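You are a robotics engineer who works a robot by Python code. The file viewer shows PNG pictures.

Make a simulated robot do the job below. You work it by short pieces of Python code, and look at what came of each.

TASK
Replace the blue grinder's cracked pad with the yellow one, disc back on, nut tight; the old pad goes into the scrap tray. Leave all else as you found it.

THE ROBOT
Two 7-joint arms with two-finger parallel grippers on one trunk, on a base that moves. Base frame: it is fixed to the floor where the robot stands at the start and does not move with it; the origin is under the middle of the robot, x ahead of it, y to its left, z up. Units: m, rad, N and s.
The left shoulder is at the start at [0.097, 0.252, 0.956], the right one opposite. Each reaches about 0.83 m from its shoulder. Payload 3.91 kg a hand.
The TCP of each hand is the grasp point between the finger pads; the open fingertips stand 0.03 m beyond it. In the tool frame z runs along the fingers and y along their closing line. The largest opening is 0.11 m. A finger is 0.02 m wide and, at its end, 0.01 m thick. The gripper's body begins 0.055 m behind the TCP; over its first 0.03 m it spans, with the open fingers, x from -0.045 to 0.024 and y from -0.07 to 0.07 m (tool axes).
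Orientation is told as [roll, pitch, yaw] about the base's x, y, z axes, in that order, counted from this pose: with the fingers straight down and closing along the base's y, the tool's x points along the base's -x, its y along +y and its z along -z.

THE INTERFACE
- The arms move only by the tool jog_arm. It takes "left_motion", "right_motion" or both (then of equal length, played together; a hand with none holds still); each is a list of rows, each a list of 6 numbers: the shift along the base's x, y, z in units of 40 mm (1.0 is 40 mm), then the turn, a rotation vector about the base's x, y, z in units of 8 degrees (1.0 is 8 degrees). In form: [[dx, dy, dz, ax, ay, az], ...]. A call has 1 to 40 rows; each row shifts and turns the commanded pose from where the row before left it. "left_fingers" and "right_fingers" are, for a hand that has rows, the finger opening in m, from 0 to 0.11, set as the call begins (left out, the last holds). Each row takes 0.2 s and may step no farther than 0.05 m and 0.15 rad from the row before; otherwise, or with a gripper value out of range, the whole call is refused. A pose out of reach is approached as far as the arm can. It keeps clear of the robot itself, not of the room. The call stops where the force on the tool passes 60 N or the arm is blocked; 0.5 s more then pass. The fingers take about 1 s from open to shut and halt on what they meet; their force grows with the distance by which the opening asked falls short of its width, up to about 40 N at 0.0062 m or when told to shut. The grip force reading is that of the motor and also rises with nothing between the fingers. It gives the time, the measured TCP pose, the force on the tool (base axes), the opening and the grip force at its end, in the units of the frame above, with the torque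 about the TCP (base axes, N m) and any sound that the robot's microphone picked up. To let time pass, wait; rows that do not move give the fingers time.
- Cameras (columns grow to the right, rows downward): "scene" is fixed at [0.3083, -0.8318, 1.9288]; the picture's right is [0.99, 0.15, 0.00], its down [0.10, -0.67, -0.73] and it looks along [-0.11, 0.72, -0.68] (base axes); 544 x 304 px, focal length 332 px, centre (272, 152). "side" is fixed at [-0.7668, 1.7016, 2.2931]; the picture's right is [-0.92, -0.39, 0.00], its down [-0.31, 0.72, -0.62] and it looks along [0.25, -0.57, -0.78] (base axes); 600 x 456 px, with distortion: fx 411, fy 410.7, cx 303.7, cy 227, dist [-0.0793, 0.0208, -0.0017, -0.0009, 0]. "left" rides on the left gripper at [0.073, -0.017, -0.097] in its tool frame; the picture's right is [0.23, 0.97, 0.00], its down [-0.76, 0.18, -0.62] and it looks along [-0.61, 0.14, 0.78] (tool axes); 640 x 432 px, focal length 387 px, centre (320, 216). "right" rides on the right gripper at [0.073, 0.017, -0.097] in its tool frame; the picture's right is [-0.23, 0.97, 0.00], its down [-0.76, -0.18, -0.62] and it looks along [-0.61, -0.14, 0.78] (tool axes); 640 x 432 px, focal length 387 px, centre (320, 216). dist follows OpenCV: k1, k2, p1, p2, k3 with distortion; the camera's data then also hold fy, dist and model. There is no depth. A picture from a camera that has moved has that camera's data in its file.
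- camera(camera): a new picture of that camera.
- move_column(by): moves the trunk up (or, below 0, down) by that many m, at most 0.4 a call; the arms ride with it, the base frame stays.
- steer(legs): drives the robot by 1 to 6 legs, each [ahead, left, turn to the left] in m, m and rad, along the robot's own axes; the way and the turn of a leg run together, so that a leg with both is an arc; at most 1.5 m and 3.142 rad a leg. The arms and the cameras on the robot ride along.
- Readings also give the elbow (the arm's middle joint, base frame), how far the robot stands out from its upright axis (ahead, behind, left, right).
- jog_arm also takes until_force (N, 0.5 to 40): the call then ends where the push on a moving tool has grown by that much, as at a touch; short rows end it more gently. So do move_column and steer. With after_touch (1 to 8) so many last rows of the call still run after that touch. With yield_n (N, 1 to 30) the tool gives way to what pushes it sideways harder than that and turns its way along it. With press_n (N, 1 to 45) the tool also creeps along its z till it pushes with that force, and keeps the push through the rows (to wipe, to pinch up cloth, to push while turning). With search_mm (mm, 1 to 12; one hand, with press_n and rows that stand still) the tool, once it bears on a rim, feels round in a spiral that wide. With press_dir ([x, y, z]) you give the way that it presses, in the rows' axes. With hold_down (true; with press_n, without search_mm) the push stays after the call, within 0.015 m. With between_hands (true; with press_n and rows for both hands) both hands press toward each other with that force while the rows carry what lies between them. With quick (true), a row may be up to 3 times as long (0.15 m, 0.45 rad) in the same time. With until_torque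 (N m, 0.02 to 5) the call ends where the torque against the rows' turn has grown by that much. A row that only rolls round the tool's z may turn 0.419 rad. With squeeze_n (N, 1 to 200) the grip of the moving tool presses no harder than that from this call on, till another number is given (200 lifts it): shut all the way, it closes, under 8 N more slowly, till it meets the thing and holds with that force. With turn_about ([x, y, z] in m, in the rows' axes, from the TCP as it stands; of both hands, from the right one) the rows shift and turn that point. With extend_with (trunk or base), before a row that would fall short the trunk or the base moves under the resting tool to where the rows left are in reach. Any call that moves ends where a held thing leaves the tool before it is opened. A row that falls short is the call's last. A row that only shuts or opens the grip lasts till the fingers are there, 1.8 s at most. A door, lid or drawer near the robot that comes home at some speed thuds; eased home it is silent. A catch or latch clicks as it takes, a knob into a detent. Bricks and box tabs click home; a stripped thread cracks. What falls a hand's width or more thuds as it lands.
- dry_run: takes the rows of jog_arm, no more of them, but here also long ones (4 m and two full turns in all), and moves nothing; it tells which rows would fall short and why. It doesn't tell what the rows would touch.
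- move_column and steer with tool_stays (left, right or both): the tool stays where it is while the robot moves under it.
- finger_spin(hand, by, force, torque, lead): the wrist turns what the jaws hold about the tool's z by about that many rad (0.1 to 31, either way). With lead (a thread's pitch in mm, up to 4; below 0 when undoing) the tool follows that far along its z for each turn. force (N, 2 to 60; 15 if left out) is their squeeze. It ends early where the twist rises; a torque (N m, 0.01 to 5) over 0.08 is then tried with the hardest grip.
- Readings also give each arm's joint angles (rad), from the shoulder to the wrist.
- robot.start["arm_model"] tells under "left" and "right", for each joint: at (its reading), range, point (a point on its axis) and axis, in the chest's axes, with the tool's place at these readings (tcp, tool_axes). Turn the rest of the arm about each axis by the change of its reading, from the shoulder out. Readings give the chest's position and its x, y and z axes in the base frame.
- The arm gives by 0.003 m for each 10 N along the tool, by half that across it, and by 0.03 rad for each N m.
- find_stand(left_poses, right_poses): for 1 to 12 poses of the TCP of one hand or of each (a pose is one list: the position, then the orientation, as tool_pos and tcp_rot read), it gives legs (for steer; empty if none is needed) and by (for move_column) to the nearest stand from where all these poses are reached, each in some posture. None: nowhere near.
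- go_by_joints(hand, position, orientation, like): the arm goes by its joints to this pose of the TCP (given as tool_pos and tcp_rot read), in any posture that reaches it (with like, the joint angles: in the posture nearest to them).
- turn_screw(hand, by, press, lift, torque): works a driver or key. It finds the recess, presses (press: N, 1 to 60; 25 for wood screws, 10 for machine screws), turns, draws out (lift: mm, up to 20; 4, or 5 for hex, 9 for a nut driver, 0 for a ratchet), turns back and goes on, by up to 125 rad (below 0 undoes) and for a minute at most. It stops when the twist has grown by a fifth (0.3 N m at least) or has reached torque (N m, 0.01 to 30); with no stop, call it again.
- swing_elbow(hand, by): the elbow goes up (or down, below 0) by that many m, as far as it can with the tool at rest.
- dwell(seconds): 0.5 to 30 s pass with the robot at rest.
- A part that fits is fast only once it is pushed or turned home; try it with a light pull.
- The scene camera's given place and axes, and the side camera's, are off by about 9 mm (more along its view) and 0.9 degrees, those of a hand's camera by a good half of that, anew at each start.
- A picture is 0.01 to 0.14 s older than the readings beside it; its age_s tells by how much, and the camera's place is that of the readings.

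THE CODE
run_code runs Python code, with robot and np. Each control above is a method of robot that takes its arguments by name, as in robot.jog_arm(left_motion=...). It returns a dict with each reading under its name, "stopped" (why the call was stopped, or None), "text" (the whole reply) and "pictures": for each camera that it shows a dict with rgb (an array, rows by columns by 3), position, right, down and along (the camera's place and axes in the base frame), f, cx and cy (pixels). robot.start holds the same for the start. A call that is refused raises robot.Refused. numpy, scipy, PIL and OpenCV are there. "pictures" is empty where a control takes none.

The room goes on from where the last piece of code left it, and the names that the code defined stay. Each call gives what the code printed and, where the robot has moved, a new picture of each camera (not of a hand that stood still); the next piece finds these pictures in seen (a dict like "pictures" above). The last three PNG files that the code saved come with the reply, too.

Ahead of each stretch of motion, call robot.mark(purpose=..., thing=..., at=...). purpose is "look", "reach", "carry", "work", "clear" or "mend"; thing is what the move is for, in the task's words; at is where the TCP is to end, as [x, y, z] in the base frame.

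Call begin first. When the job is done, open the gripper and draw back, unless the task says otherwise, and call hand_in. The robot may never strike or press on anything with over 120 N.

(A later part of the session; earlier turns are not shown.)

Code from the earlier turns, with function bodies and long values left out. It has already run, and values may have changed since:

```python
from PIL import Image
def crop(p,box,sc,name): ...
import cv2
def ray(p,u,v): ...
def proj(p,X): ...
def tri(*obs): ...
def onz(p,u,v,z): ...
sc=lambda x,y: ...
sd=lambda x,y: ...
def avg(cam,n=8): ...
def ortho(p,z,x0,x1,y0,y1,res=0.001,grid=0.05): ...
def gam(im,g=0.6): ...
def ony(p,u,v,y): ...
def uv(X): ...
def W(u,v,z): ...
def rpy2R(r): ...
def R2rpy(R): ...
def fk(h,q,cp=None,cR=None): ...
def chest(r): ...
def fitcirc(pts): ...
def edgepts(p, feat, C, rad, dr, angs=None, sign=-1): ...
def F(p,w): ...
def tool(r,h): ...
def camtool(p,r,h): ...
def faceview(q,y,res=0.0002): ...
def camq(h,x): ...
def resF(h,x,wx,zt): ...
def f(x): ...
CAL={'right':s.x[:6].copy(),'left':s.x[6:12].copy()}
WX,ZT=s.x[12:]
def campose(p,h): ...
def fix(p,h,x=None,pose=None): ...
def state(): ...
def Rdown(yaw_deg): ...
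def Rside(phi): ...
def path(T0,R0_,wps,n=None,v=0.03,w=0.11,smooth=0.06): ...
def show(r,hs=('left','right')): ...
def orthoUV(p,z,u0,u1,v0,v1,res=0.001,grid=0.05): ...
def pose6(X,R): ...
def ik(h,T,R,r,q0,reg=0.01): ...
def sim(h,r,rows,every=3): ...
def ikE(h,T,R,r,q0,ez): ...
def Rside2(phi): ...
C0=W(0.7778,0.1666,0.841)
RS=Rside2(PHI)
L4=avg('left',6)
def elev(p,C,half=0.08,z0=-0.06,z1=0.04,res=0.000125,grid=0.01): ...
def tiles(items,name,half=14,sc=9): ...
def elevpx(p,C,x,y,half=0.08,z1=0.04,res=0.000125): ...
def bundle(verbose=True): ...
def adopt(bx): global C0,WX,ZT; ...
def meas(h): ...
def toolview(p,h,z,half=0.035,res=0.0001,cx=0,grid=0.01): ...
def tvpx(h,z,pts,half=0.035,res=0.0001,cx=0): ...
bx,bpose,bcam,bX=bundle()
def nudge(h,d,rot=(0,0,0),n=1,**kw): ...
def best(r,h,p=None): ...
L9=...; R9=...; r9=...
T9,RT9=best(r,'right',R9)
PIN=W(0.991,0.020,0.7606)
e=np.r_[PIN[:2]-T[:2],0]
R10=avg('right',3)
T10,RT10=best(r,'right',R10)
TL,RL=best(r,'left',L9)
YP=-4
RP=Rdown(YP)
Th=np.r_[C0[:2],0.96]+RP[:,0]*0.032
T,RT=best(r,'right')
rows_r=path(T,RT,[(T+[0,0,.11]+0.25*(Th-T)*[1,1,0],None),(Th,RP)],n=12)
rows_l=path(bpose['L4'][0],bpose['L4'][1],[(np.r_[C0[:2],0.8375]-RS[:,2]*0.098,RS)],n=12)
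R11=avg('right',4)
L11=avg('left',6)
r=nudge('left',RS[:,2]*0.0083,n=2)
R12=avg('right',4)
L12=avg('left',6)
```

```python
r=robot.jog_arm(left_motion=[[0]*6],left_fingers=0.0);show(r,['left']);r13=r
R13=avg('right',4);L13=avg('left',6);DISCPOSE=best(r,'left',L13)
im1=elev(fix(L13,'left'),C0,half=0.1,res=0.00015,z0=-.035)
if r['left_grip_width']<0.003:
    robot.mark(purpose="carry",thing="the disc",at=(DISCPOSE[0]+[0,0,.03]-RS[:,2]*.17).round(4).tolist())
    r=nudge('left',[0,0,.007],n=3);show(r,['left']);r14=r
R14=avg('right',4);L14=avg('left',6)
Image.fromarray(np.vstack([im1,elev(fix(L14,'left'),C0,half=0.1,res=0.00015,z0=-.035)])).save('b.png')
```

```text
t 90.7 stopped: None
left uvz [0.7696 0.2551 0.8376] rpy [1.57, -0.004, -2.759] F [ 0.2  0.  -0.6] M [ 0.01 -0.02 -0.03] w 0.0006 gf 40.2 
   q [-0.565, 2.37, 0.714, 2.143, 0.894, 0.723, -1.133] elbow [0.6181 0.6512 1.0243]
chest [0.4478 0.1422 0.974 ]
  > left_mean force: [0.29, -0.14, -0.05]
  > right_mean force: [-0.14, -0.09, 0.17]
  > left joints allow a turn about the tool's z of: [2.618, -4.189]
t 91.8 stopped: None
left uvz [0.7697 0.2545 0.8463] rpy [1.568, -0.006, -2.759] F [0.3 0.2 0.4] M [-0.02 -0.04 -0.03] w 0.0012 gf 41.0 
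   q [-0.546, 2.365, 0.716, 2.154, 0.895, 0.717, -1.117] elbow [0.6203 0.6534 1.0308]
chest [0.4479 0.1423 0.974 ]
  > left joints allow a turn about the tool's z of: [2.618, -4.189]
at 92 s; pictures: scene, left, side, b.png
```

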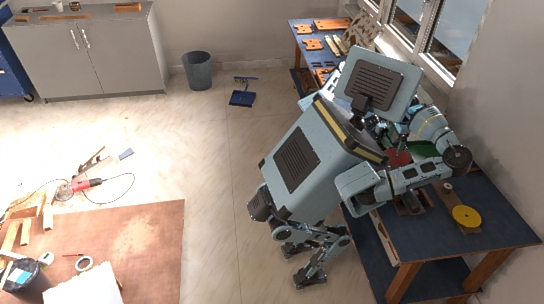

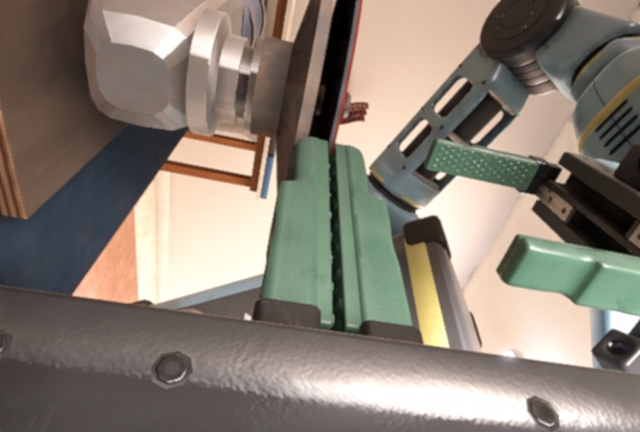

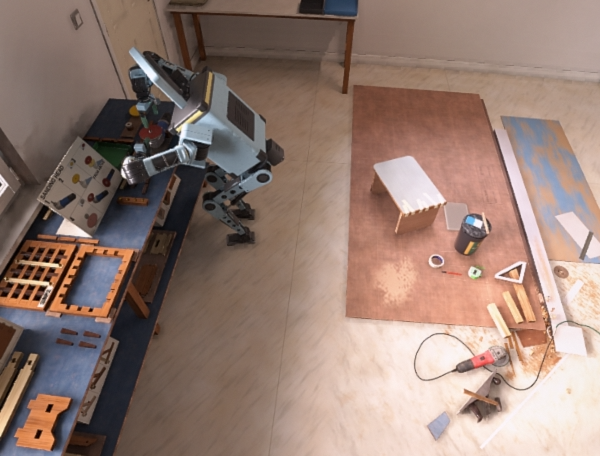

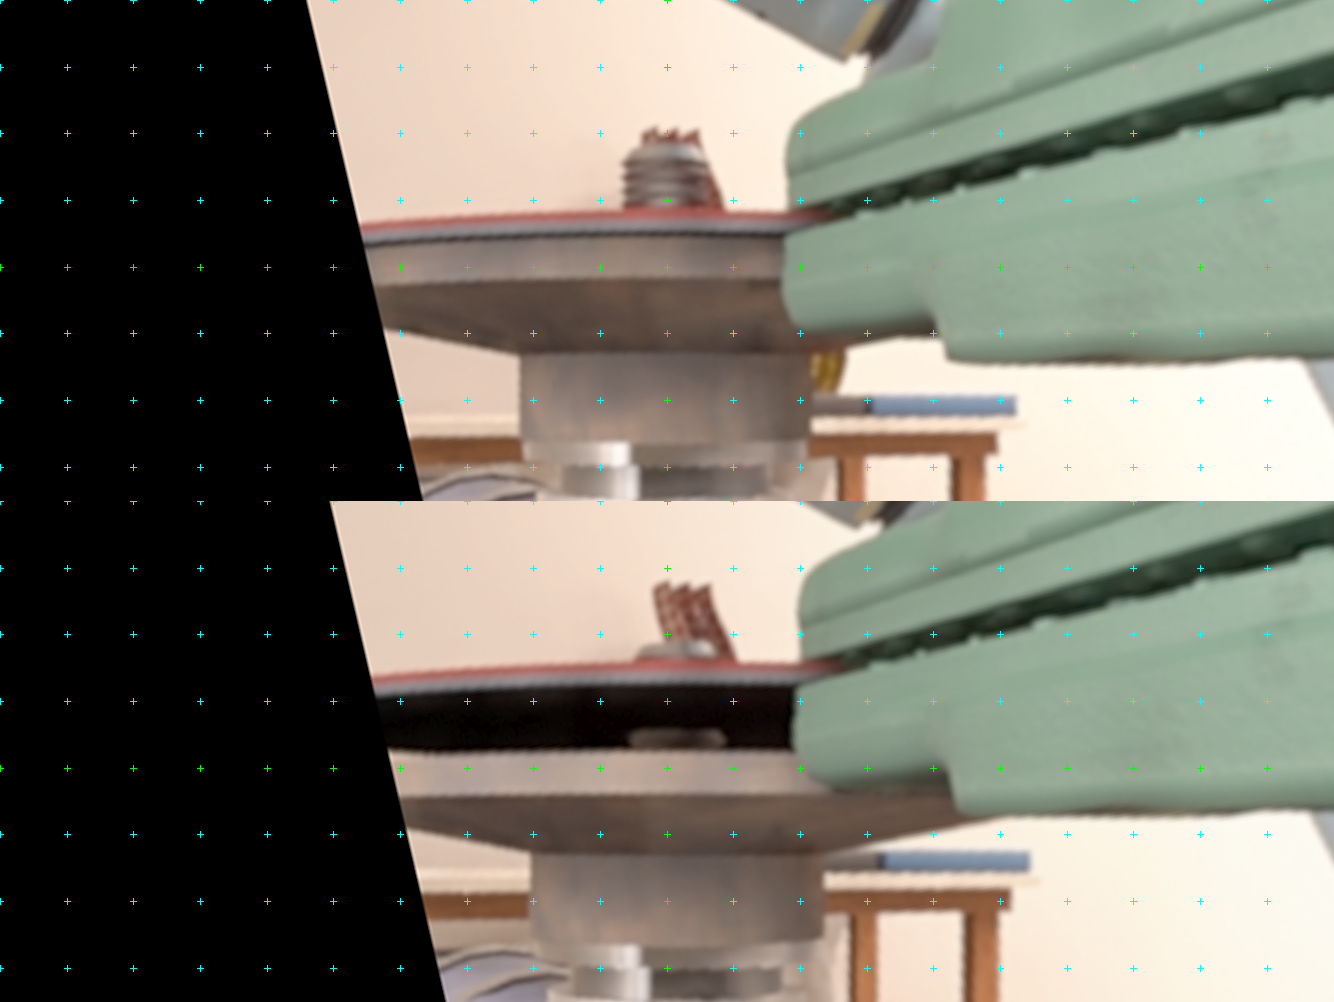

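```python
T,RT=best(r,'left',L14)
HOLD=(W(0.752,0.428,0.885),Rside2(75))
Tu=T+[0,0,.02]
rows=path(T,RT,[(Tu,None)],n=4)+path(Tu,RT,[(Tu+[0,0,.014]-RT[:,2]*.02,None),HOLD],n=12)
d=robot.dry_run(left_motion=rows)['text'];print(d)
if d.startswith('every'):
    robot.mark(purpose="carry",thing="the disc",at=HOLD[0].round(4).tolist())
    r=robot.jog_arm(left_motion=rows);show(r);r15=r
    R15=avg('right',4);L15=avg('left',6)
    Image.fromarray(elev(fix(L15,'left'),C0,half=0.1,res=0.00015)).save('b.png')
    Image.fromarray(gam(orthoUV(fix(R15,'right'),C0[2]-.0015,0.70,0.86,0.085,0.25,0.0002,0.01))).save('a.png')
```

```text
every row is in reach
t 95.3 stopped: None
left uvz [0.753  0.4279 0.8829] rpy [1.568, 0.004, -2.59] F [ 0.4  0.2 -0.5] M [ 0.06 -0.02  0.  ] w 0.0012 gf 40.1 
   q [0.014, 1.948, 0.201, 2.114, 0.503, 0.937, -0.721] elbow [0.4634 0.7106 1.0475]
right uvz [0.7444 0.1717 0.9587] rpy [-0.011, -0.005, 0.226] F [0.7 0.8 0.3] M [-0.04  0.01  0.01] w 0.1099 gf 0.1 
   q [2.632, 0.314, -1.381, 1.955, -1.096, 1.714, -1.187] elbow [ 0.8186 -0.1218  1.0916]
chest [0.4479 0.1423 0.9738]
  > left joints allow a turn about the tool's z of: [2.618, -4.189]
at 95 s; pictures: scene, left, side, b.png, a.png
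```

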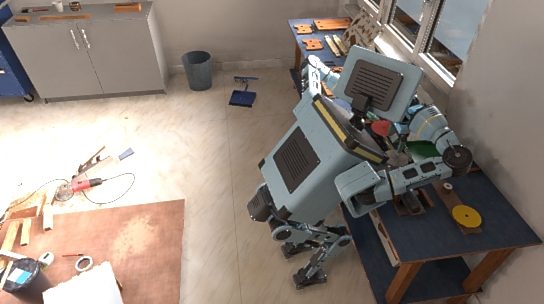

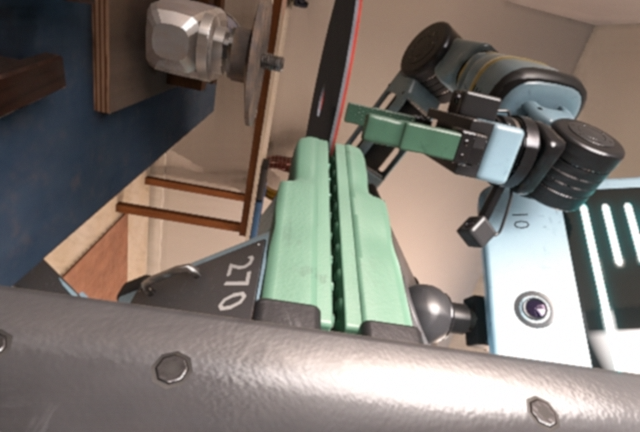

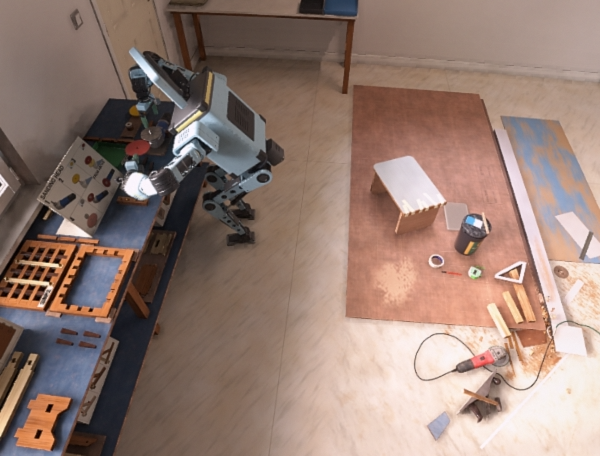

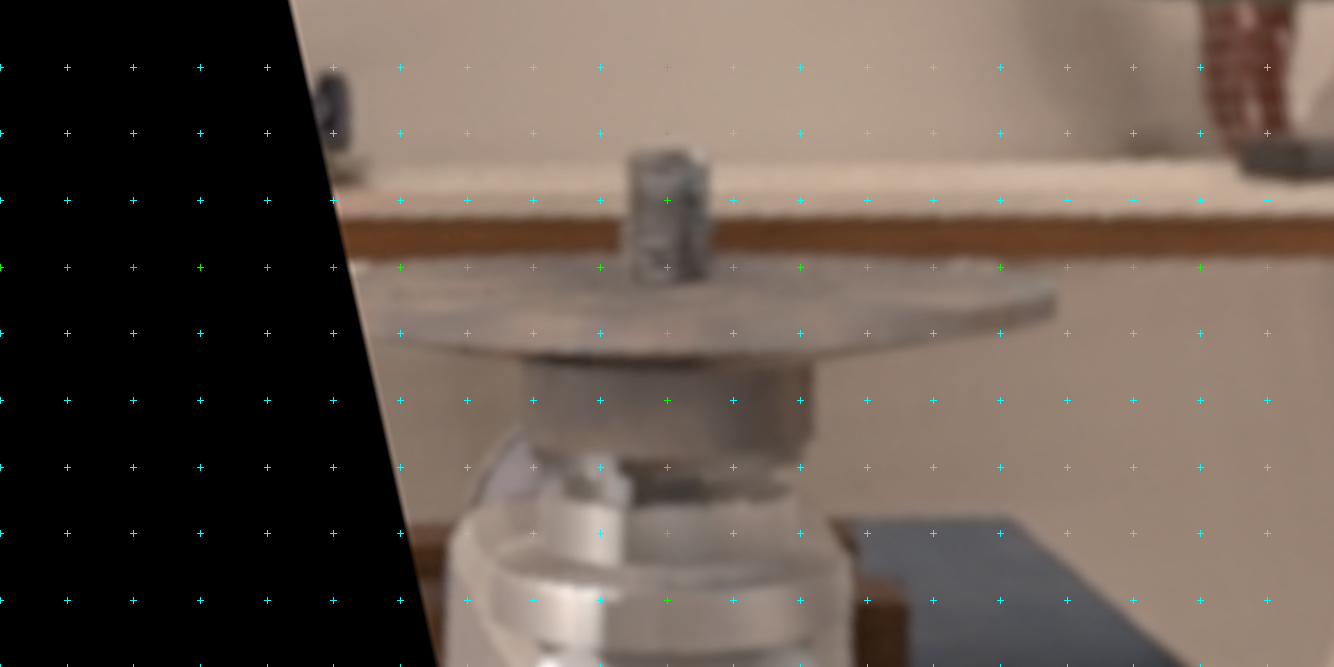

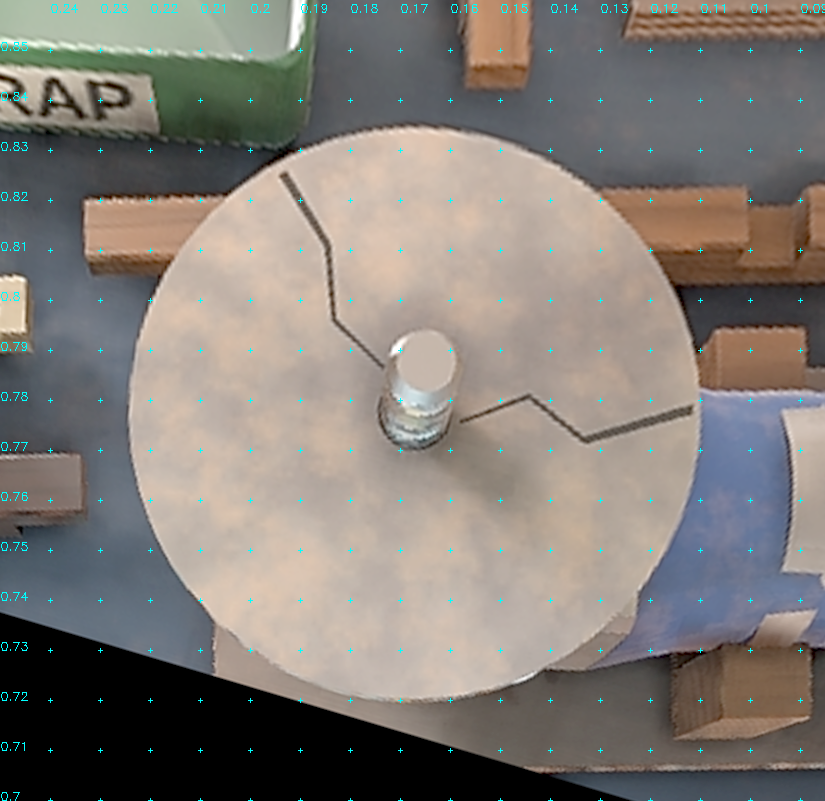

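```python
T,RT=best(r,'right',R15)
ZP=C0[2]-.0015
TG=np.r_[C0[:2],ZP+0.016]+RP[:,0]*(WX+0.026)
robot.mark(purpose="reach",thing="the cracked pad",at=(TG-RP[:,0]*.009).round(4).tolist())
r=robot.jog_arm(right_motion=path(T,RT,[(TG+[0,0,.03],RP),(TG,None)],n=7));show(r,['right']);r16=r
R16=avg('right',4);L16=avg('left',6)
Image.fromarray(elev(fix(L16,'left'),C0,half=0.1,res=0.00015)).save('b.png')
Image.fromarray(toolview(R16,'right',0.016,half=0.07,res=0.00014,cx=-.02)).save('a.png')
```

```text
t 97.0 stopped: None
right uvz [0.7422 0.1702 0.8514] rpy [0.001, 0.004, 0.229] F [-0.8  0.2 -0.7] M [ 0.   -0.02  0.  ] w 0.1099 gf 0.1 
   q [2.459, 0.333, -1.525, 2.114, -1.319, 1.56, -1.112] elbow [ 0.834  -0.1246  1.037 ]
chest [0.4496 0.1429 0.975 ]
  > right joints allow a turn about the tool's z of: [4.189, -1.92]
at 97 s; pictures: scene, right, side, b.png, a.png
```

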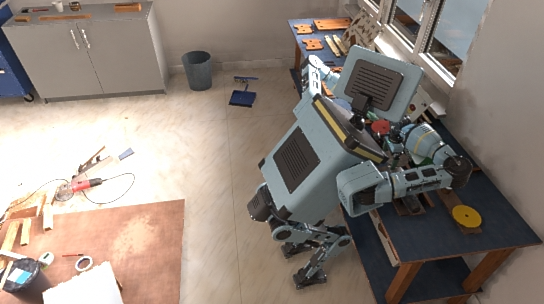

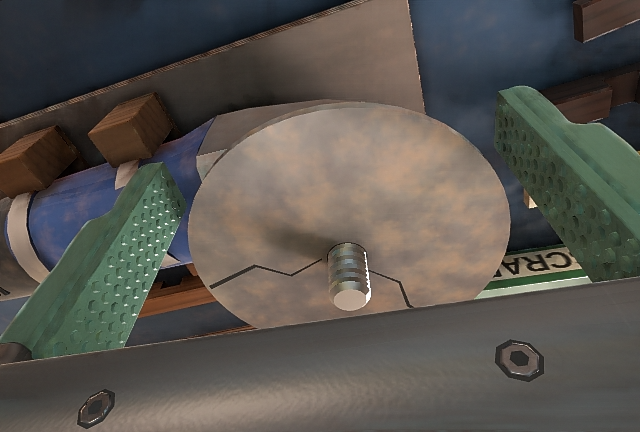

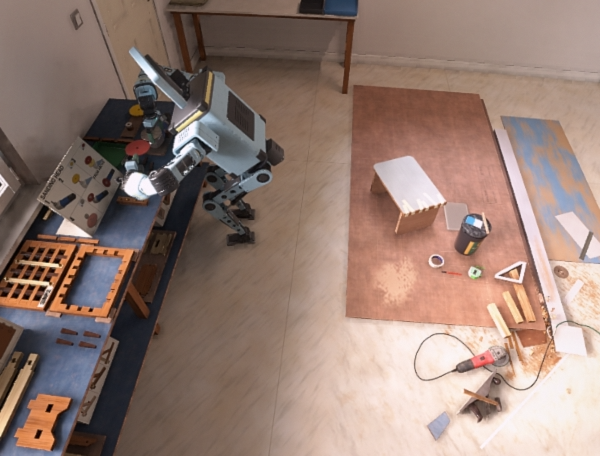

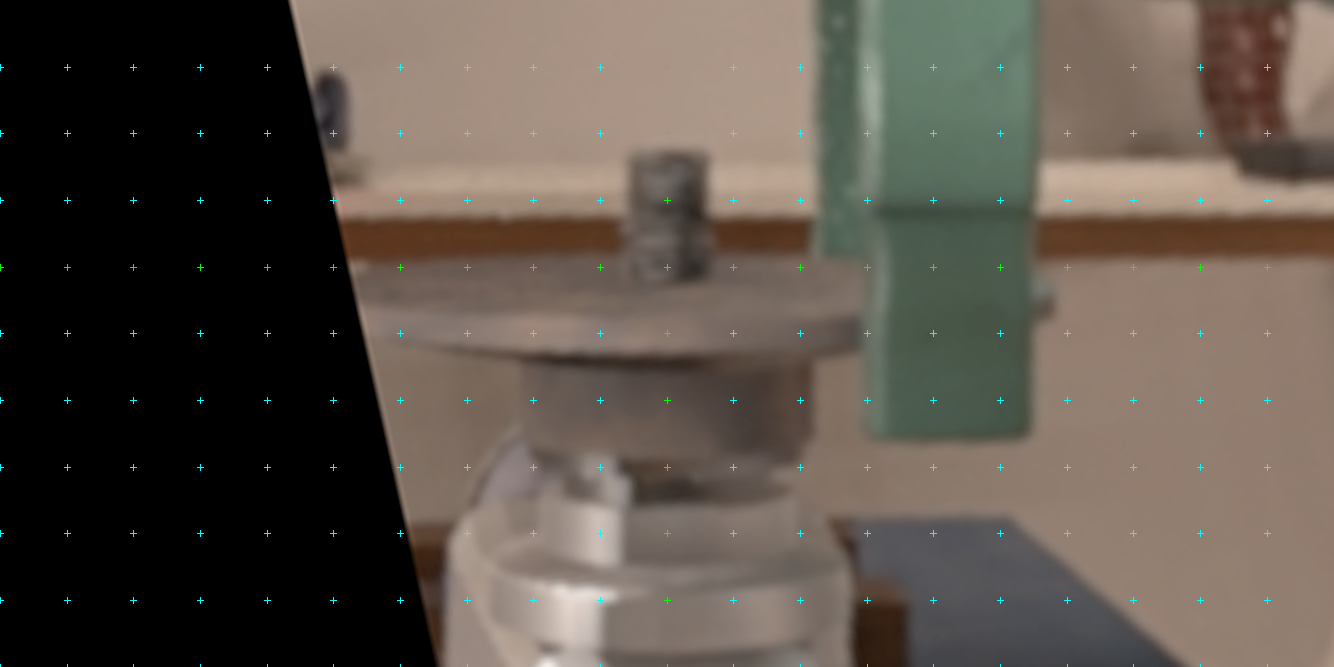

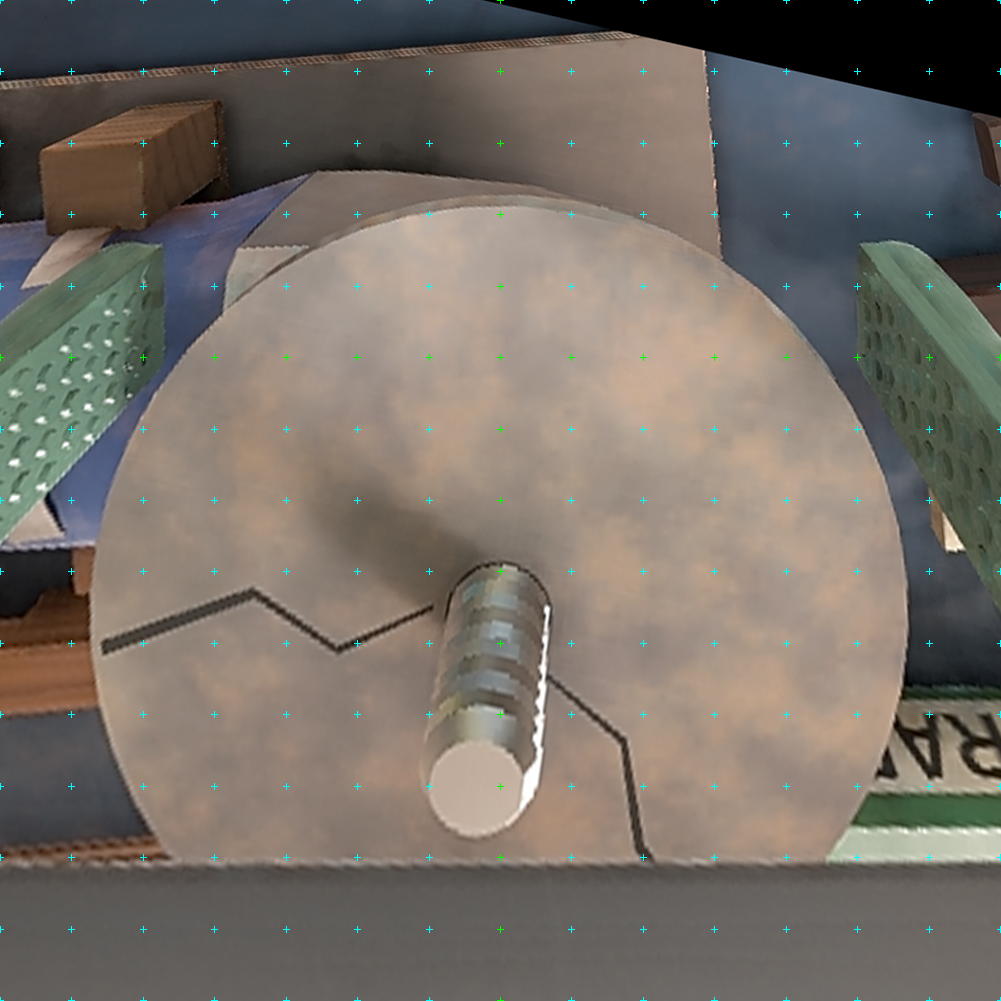

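```python
r=nudge('right',-RP[:,0]*0.0098,n=4,until_force=2.5);show(r,['right']);r17=r
R17=avg('right',4)
r=robot.jog_arm(right_motion=[[0]*6]*3,right_fingers=0.0,squeeze_n=25);show(r,['right']);r18=r
R18=avg('right',4);L18=avg('left',4)
Image.fromarray(np.hstack([toolview(q,'right',0.016,half=0.07,res=0.0002,cx=-.02) for q in (R17,R18)])).save('a.png')
Image.fromarray(elev(fix(L18,'left'),C0,half=0.1,res=0.00015)).save('b.png')
```

```text
t 98.2 stopped: None
right uvz [0.7508 0.1672 0.8527] rpy [0.001, 0.004, 0.229] F [-0.5 -0.3 -0.7] M [-0.    0.02  0.  ] w 0.1099 gf 0.1 
   q [2.456, 0.346, -1.525, 2.094, -1.325, 1.567, -1.143] elbow [ 0.8339 -0.1288  1.0375]
chest [0.4495 0.1428 0.975 ]
  > right joints allow a turn about the tool's z of: [4.363, -1.92]
t 99.3 stopped: None
right uvz [0.7508 0.1669 0.8527] rpy [0.008, 0.002, 0.231] F [0.4 0.9 0.3] M [-0.    0.03  0.  ] w 0.1057 gf 21.6 
   q [2.454, 0.351, -1.524, 2.101, -1.33, 1.562, -1.141] elbow [ 0.8342 -0.1316  1.0365]
chest [0.4495 0.1429 0.975 ]
  > left_mean force: [-0.03, -0.03, 0.01]
  > right_mean force: [-0.42, 0.16, 0.07]
  > right joints allow a turn about the tool's z of: [4.363, -1.92]
at 99 s; pictures: scene, right, side, a.png, b.png
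```

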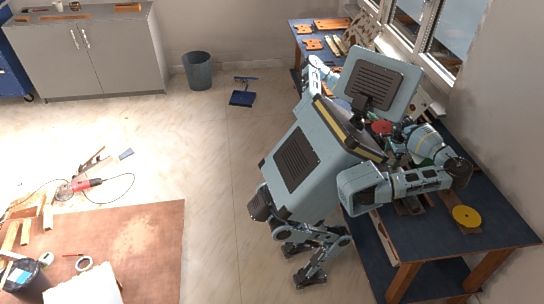

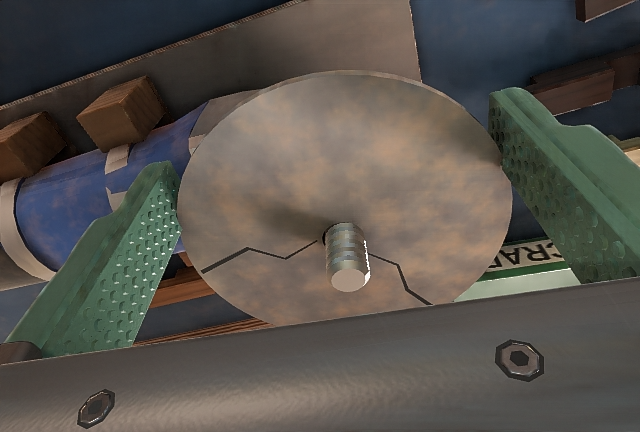

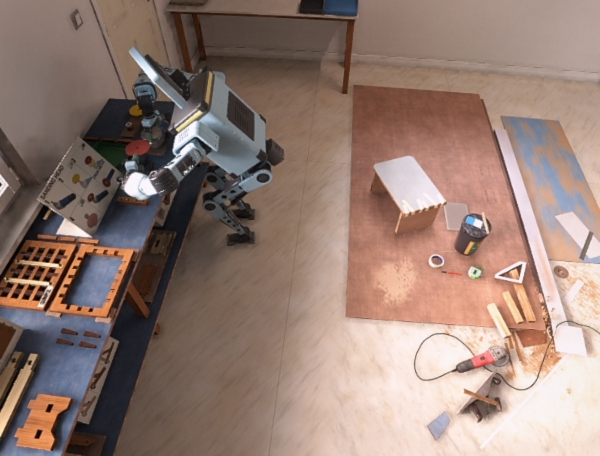

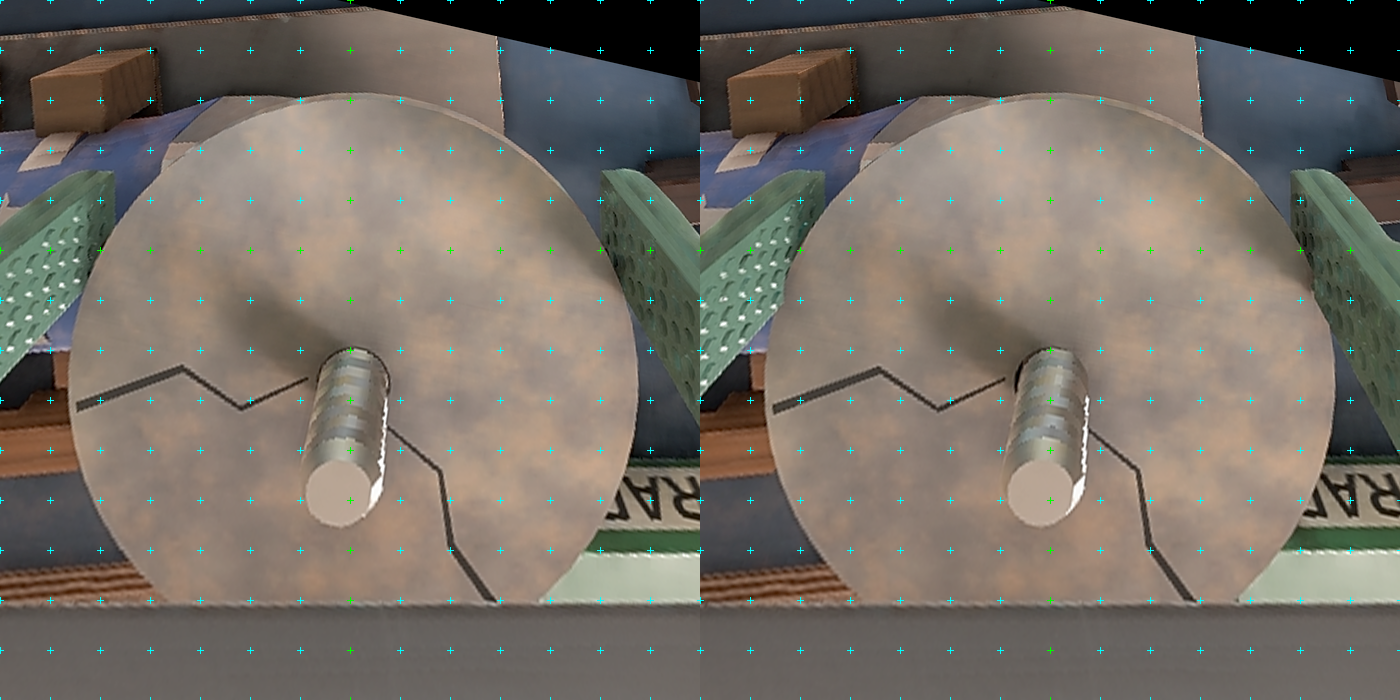

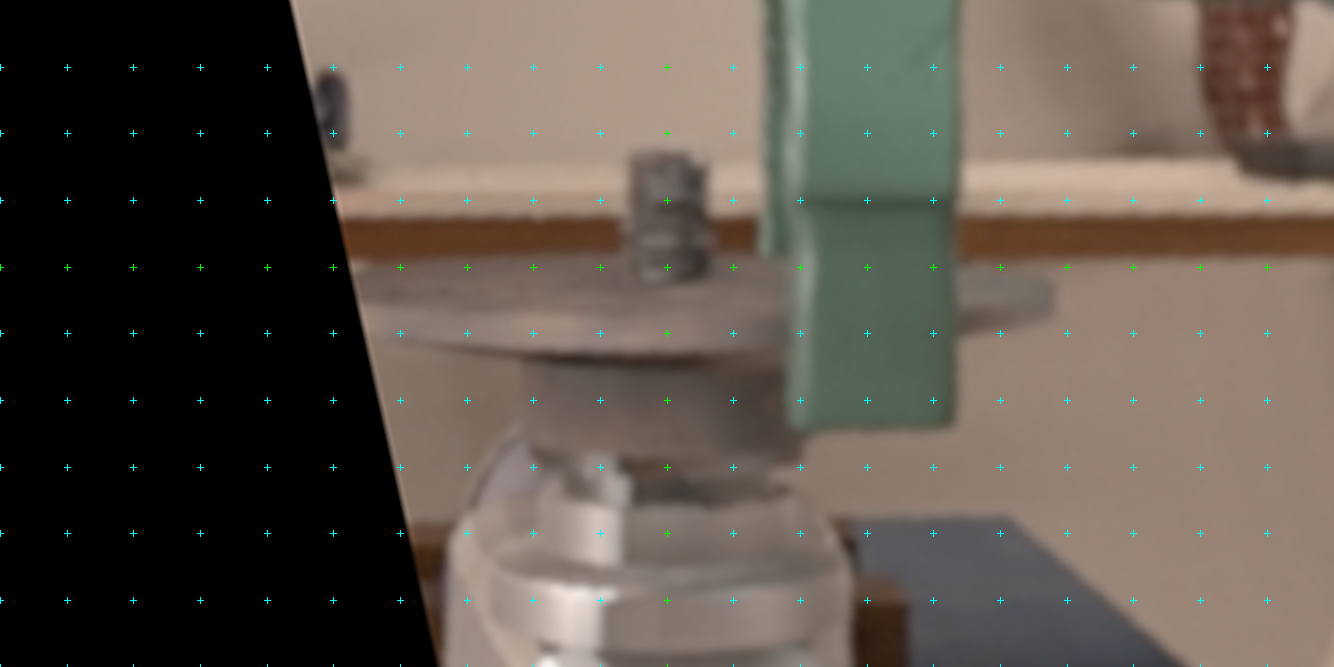

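```python
PADPOSE=best(r,'right',R18)
TRAY=W(1.025,0.274,0.0)
robot.mark(purpose="carry",thing="the cracked pad",at=(TRAY+RP[:,0]*.027+[0,0,.762]).round(4).tolist())
r=nudge('right',[0,0,0.02],n=4,until_force=8);show(r,['right']);r19=r
R19=avg('right',4);L19=avg('left',4)
Image.fromarray(np.hstack([toolview(q,'right',0.016,half=0.07,res=0.0002,cx=-.02) for q in (R18,R19)])).save('a.png')
Image.fromarray(elev(fix(L19,'left'),C0,half=0.1,res=0.00015)).save('b.png')
```

```text
t 100.5 stopped: None
right uvz [0.7521 0.1675 0.8732] rpy [0.009, 0.004, 0.231] F [ 0.2 -0.3 -0.9] M [ 0.01  0.01 -0.02] w 0.1057 gf 21.7 
   q [2.48, 0.353, -1.487, 2.08, -1.283, 1.592, -1.154] elbow [ 0.8339 -0.133   1.0455]
chest [0.4495 0.1428 0.975 ]
  > right joints allow a turn about the tool's z of: [4.363, -1.92]
at 101 s; pictures: scene, right, side, a.png, b.png
```

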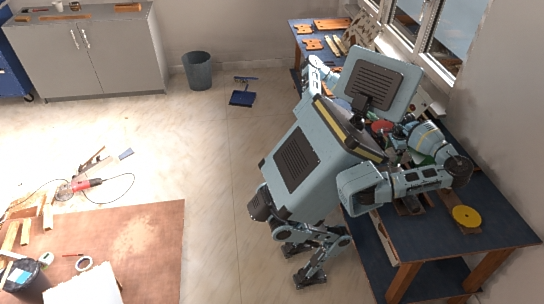

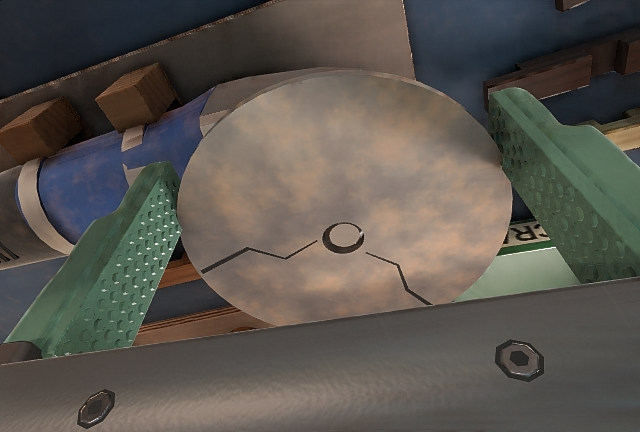

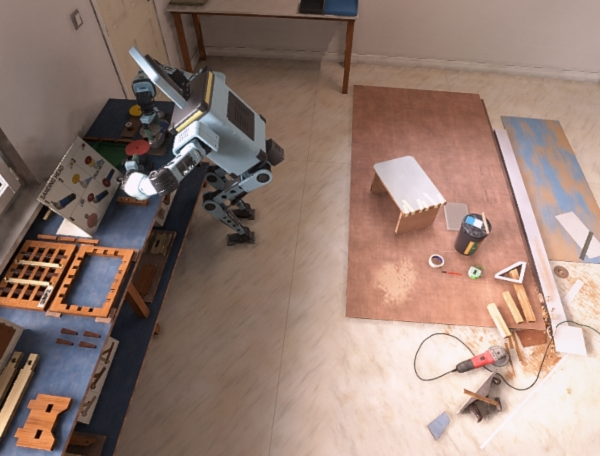

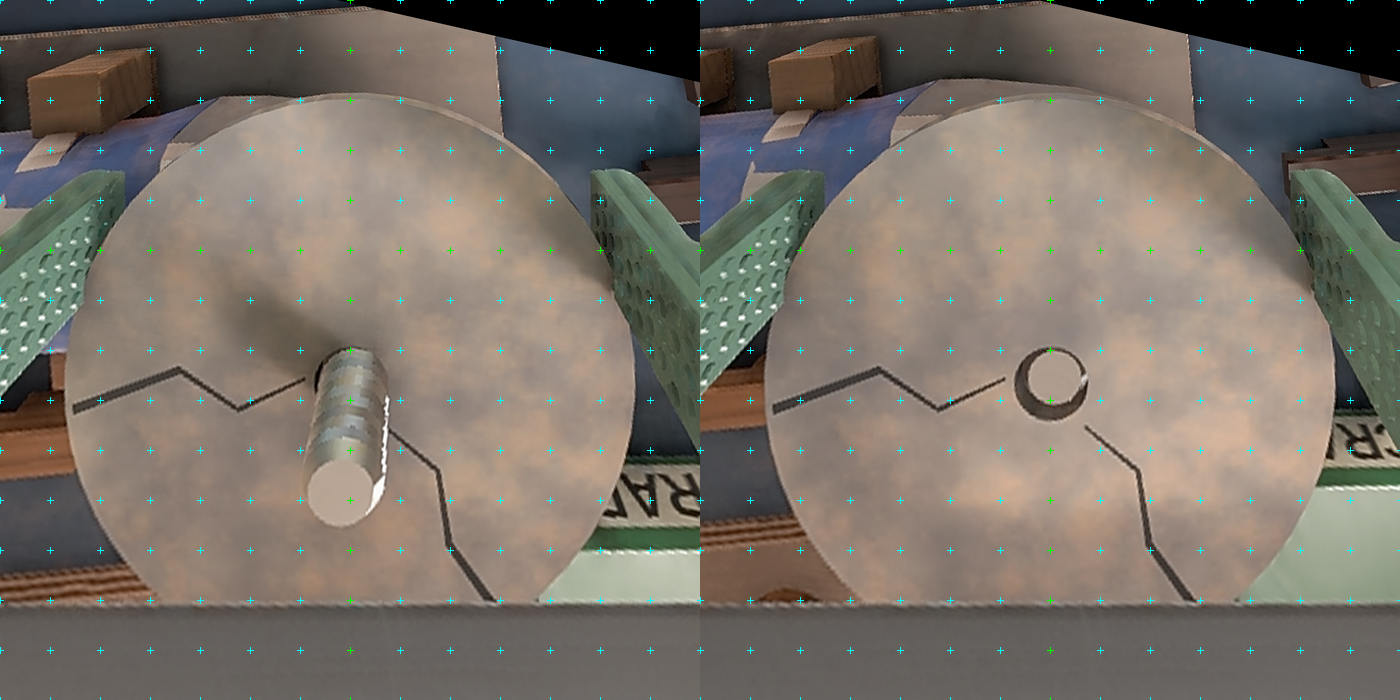

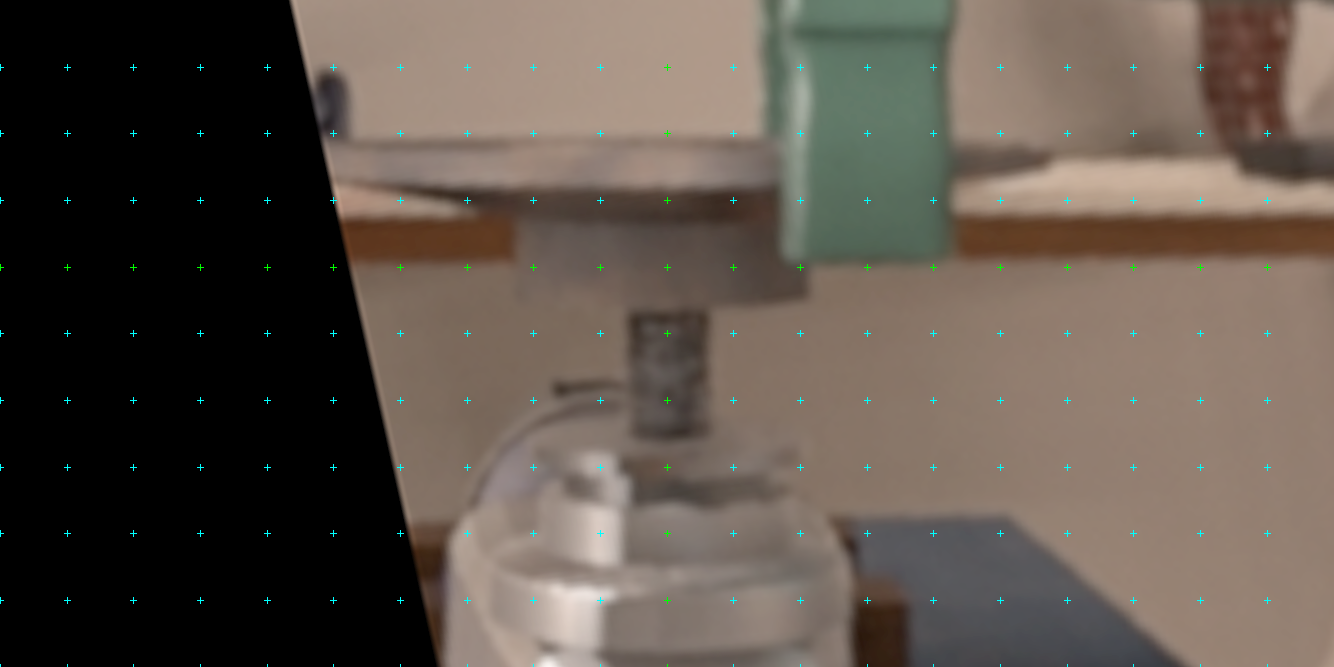

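```python
r=nudge('right',[0,0,0.030],n=4);show(r,['right']);r20=r
R20=avg('right',4);L20=avg('left',4);OVERPOSE=best(r,'right',R20)
Image.fromarray(elev(fix(L20,'left'),C0,half=0.1,res=0.00015,z0=-.04,z1=.06)).save('b.png')
def padmove(a,b,box=(200,200,440,300)):
    g=lambda p:cv2.cvtColor(p['rgb'],cv2.COLOR_RGB2GRAY)[box[1]:box[3],box[0]:box[2]].astype(np.float32)
    return cv2.phaseCorrelate(g(a),g(b))
m=padmove(R19,R20);print(m)
if np.hypot(*m[0])<2 and r['right_grip_width']>.104:
    T,RT=OVERPOSE
    Tt=TRAY+RP[:,0]*.027+[0,0,.83]
    rows=path(T,RT,[(T+W(0.03,0,.010),None),(W(0.88,0.19,0.90),RP),(W(0.98,0.265,0.87),None),(Tt,None)],n=13)
    d=robot.dry_run(right_motion=rows+[[0,0,-1,0,0,0]]*2)['text'];print(d)
    if d.startswith('every'):
        r=robot.jog_arm(right_motion=rows);show(r,['right']);r21=r;R21=avg('right',4);print(padmove(R20,R21))
        Image.fromarray(gam(orthoUV(fix(R21,'right'),0.76,0.88,1.18,0.12,0.42,0.0004,0.02))).save('a.png')
```

```text
t 101.8 stopped: None
right uvz [0.7503 0.1675 0.9023] rpy [0.008, 0.004, 0.231] F [-0.4 -0.1 -0.9] M [ 0.01 -0.02 -0.01] w 0.1057 gf 21.7 
   q [2.539, 0.346, -1.422, 2.044, -1.203, 1.648, -1.161] elbow [ 0.8303 -0.1288  1.0582]
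chest [0.4497 0.1422 0.9673]
  > right joints allow a turn about the tool's z of: [4.363, -1.92]
((-0.05773359477086615, 0.26873721237268455), 0.7027305222352346)
every row is in reach
t 104.7 stopped: None
right uvz [0.9995 0.278  0.8309] rpy [-0.001, -0.003, 0.22] F [-0.7  0.   0.4] M [ 0.01  0.03 -0.01] w 0.1057 gf 21.7 
   q [2.354, -0.143, -1.574, 0.702, -1.482, 1.646, -2.04] elbow [0.8128 0.0323 0.9919]
chest [0.4491 0.1423 0.9695]
  > right joints allow a turn about the tool's z of: [5.061, -0.873]
((-0.02434515092963352, 0.03687075793245498), 0.9732500296433767)
at 105 s; pictures: scene, right, side, b.png, a.png
```

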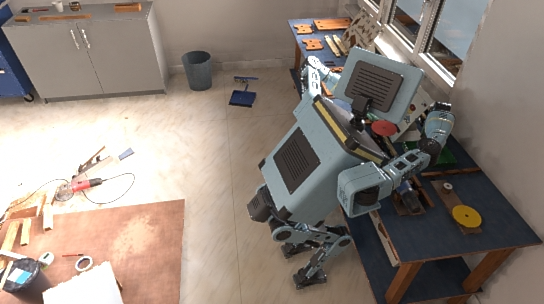

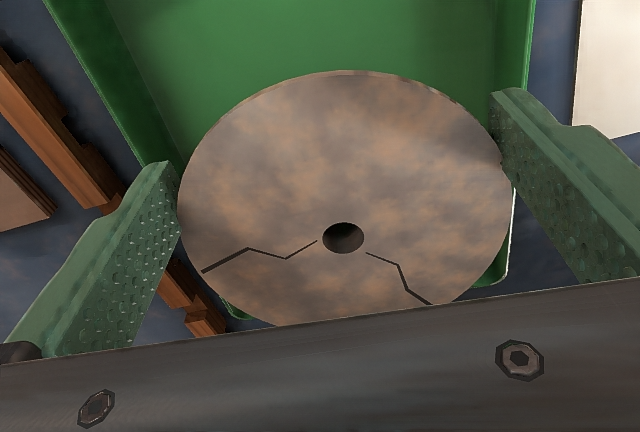

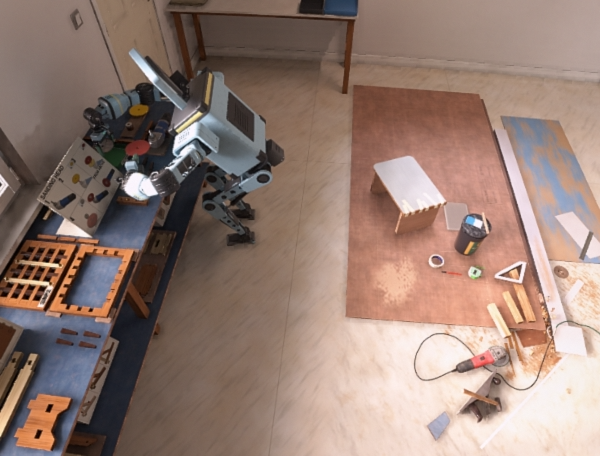

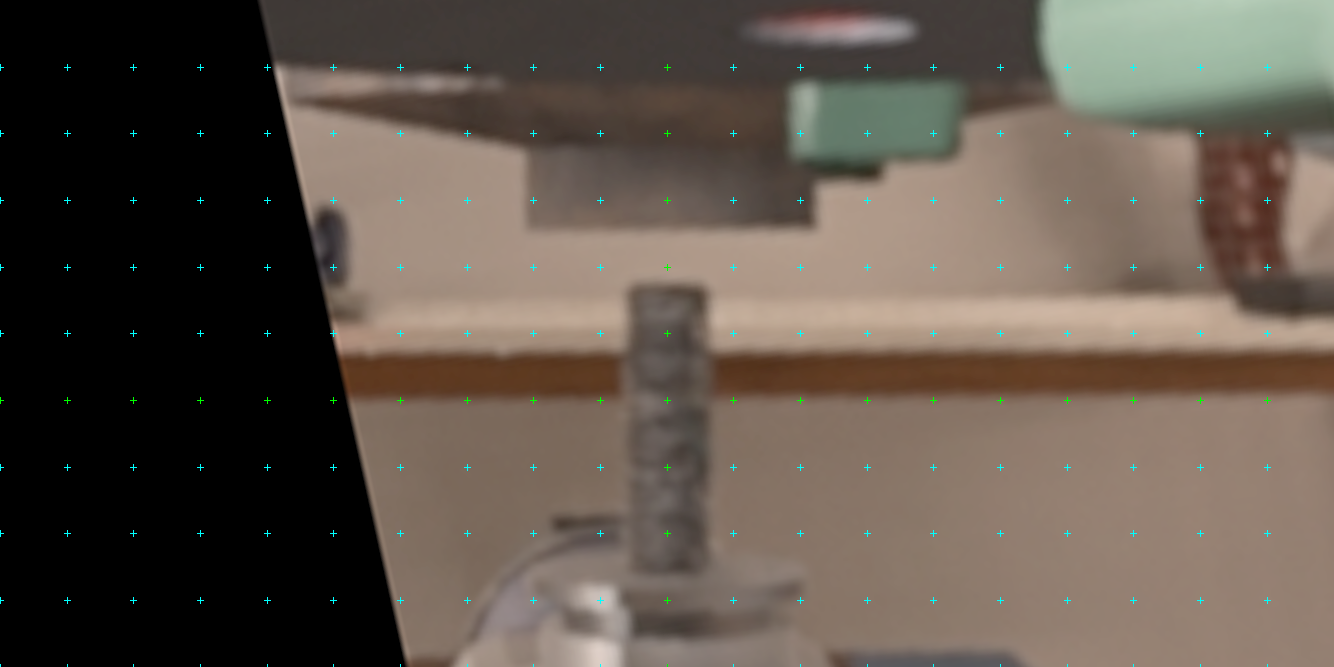

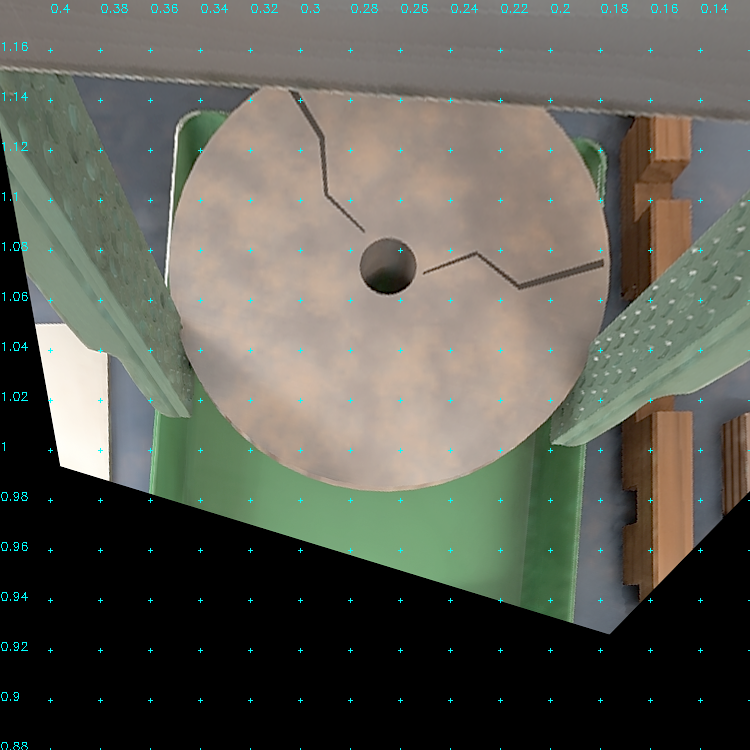

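```python
T,RT=best(r,'right',R21)
r=robot.jog_arm(right_motion=path(T,RT,[(W(0.999,0.273,0.772),RP)],n=4));show(r,['right'])
r=nudge('right',[0,0,-0.022],n=11,until_force=2.5);show(r,['right']);r22=r
R22=avg('right',3);print(padmove(R21,R22))
```

```text
t 105.9 stopped: None
right uvz [0.9986 0.2711 0.7709] rpy [-0.001, -0.003, 0.22] F [ 1.1  0.4 -0.4] M [-0.02  0.03 -0.02] w 0.1057 gf 21.2 
   q [2.262, -0.105, -1.613, 0.771, -1.522, 1.557, -2.012] elbow [0.8201 0.0203 0.9657]
chest [0.4491 0.1423 0.9695]
  > right joints allow a turn about the tool's z of: [5.061, -0.873]
t 107.6 stopped: stopped in row 6 (right hand): the force on the tool changed by as much as was asked; the commanded pose now lies on the row's line, as far along as the tool got
right uvz [0.9984 0.2719 0.7625] rpy [0.001, -0.003, 0.22] F [-0.6  0.3  0.7] M [ 0.03  0.03 -0.01] w 0.1057 gf 21.6 
   q [2.248, -0.106, -1.618, 0.77, -1.529, 1.545, -2.012] elbow [0.8187 0.0171 0.9607]
chest [0.449  0.1423 0.9695]
  > right joints allow a turn about the tool's z of: [5.061, -0.873]
  > stopped in row 6 (right hand): the force on the tool changed by as much as was asked; the commanded pose now lies on the row's line, as far along as the tool got
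((0.02011193681100565, 0.028118799404758477), 0.9614648436705271)
at 108 s; pictures: scene, right, side
```

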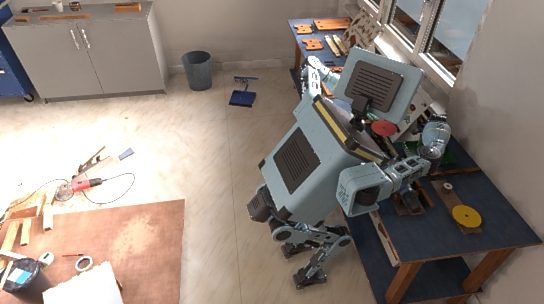

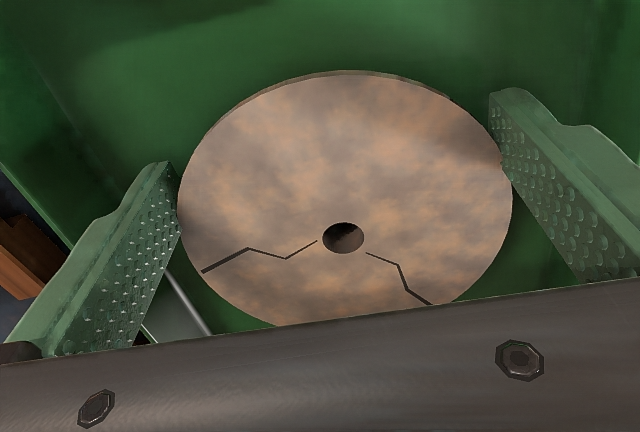

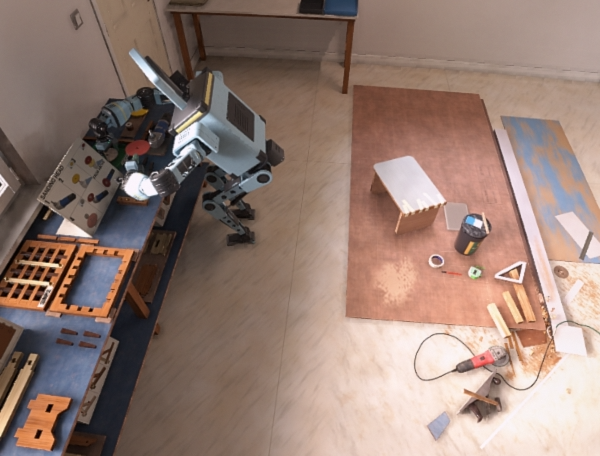

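```python
R9f=fix(R9,'right',pose=best(r9,'right',R9))
for z in (0.750,0.755):
    C=onz(R9f,111,185,z);e,_=edgepts(R9f,F(R9,[1,1,-2]),C,0.0572,0.004,angs=np.radians(np.arange(-150,30,4)));x,m=fitcirc(e);print(uv([x[0],x[1],z]),x[2],uv(C))
YC=W(0.991,-0.138,0.753)
T,RT=best(r,'right',R22)
robot.mark(purpose="clear",thing="the cracked pad",at=(T+RP[:,0]*.008+[0,0,.05]).round(4).tolist())
rows=[[0]*6]+path(T,RT,[(T+RP[:,0]*.007+[0,0,.002],None),(T+RP[:,0]*.008+[0,0,.05],None)],n=5)
r=robot.jog_arm(right_motion=rows,right_fingers=0.11);show(r,['right'])
R23=avg('right',2);Image.fromarray(R23['rgb']).save('b.png')
T,RT=best(r,'right',R23)
Ty=YC+RP[:,0]*(WX+.026)+[0,0,.055]
rows=path(T,RT,[(W(0.985,0.23,0.85),RP),(W(0.96,-0.09,0.85),None),(Ty,None)],n=14)
robot.mark(purpose="reach",thing="the yellow pad",at=(YC+RP[:,0]*.026+[0,0,.016]).round(4).tolist())
r=robot.jog_arm(right_motion=rows);show(r,['right']);r24=r
R24=avg('right',4)
def padfit(p,C,angs,Rr=0.0572,dr=0.005,w=(1,1,-2)):
    q=camq('right',CAL['right']);feat=F(p,w);C=np.array(C,float)
    for it in range(3):
        e,px=edgepts(q,feat,C,Rr,dr if it==0 else .002,angs=np.radians(angs));x,m=fitcirc(e)
        C=q['position']+(np.r_[x[:2],C[2]]-q['position'])*Rr/x[2]
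    return C,m,px
T,RT=best(r,'right',R24);c=RT.T@(YC-T);print(c)
Image.fromarray(toolview(R24,'right',c[2],half=0.07,res=0.00014,cx=-.03)).save('a.png')
```

```text
[ 0.9942 -0.1423  0.75  ] 0.05816582254847065 [ 0.9943 -0.1421  0.75  ]
[ 0.9927 -0.1378  0.755 ] 0.056791799325504 [ 0.9928 -0.1377  0.755 ]
t 109.4 stopped: None
right uvz [0.9908 0.272  0.8143] rpy [0.001, -0.003, 0.22] F [ 0.6 -0.5 -0.1] M [-0.02  0.01 -0.01] w 0.1098 gf 0.0 
   q [2.328, -0.087, -1.578, 0.82, -1.494, 1.62, -1.977] elbow [0.8234 0.0129 0.9857]
chest [0.449  0.1422 0.9695]
  > right joints allow a turn about the tool's z of: [5.061, -0.873]
t 112.7 stopped: None
right uvz [ 0.958  -0.1319  0.8044] rpy [-0.007, 0.006, 0.23] F [-0.4  1.3  0. ] M [-0.   -0.01  0.  ] w 0.1098 gf 0.0 
   q [2.309, 1.087, -1.557, 1.773, -1.52, 1.651, -2.211] elbow [ 0.7392 -0.3454  0.969 ]
chest [0.4493 0.1421 0.969 ]
  > right joints allow a turn about the tool's z of: [5.236, -0.698]
[-0.03347831 -0.00306762  0.05075441]
at 113 s; pictures: scene, right, side, b.png, a.png
```

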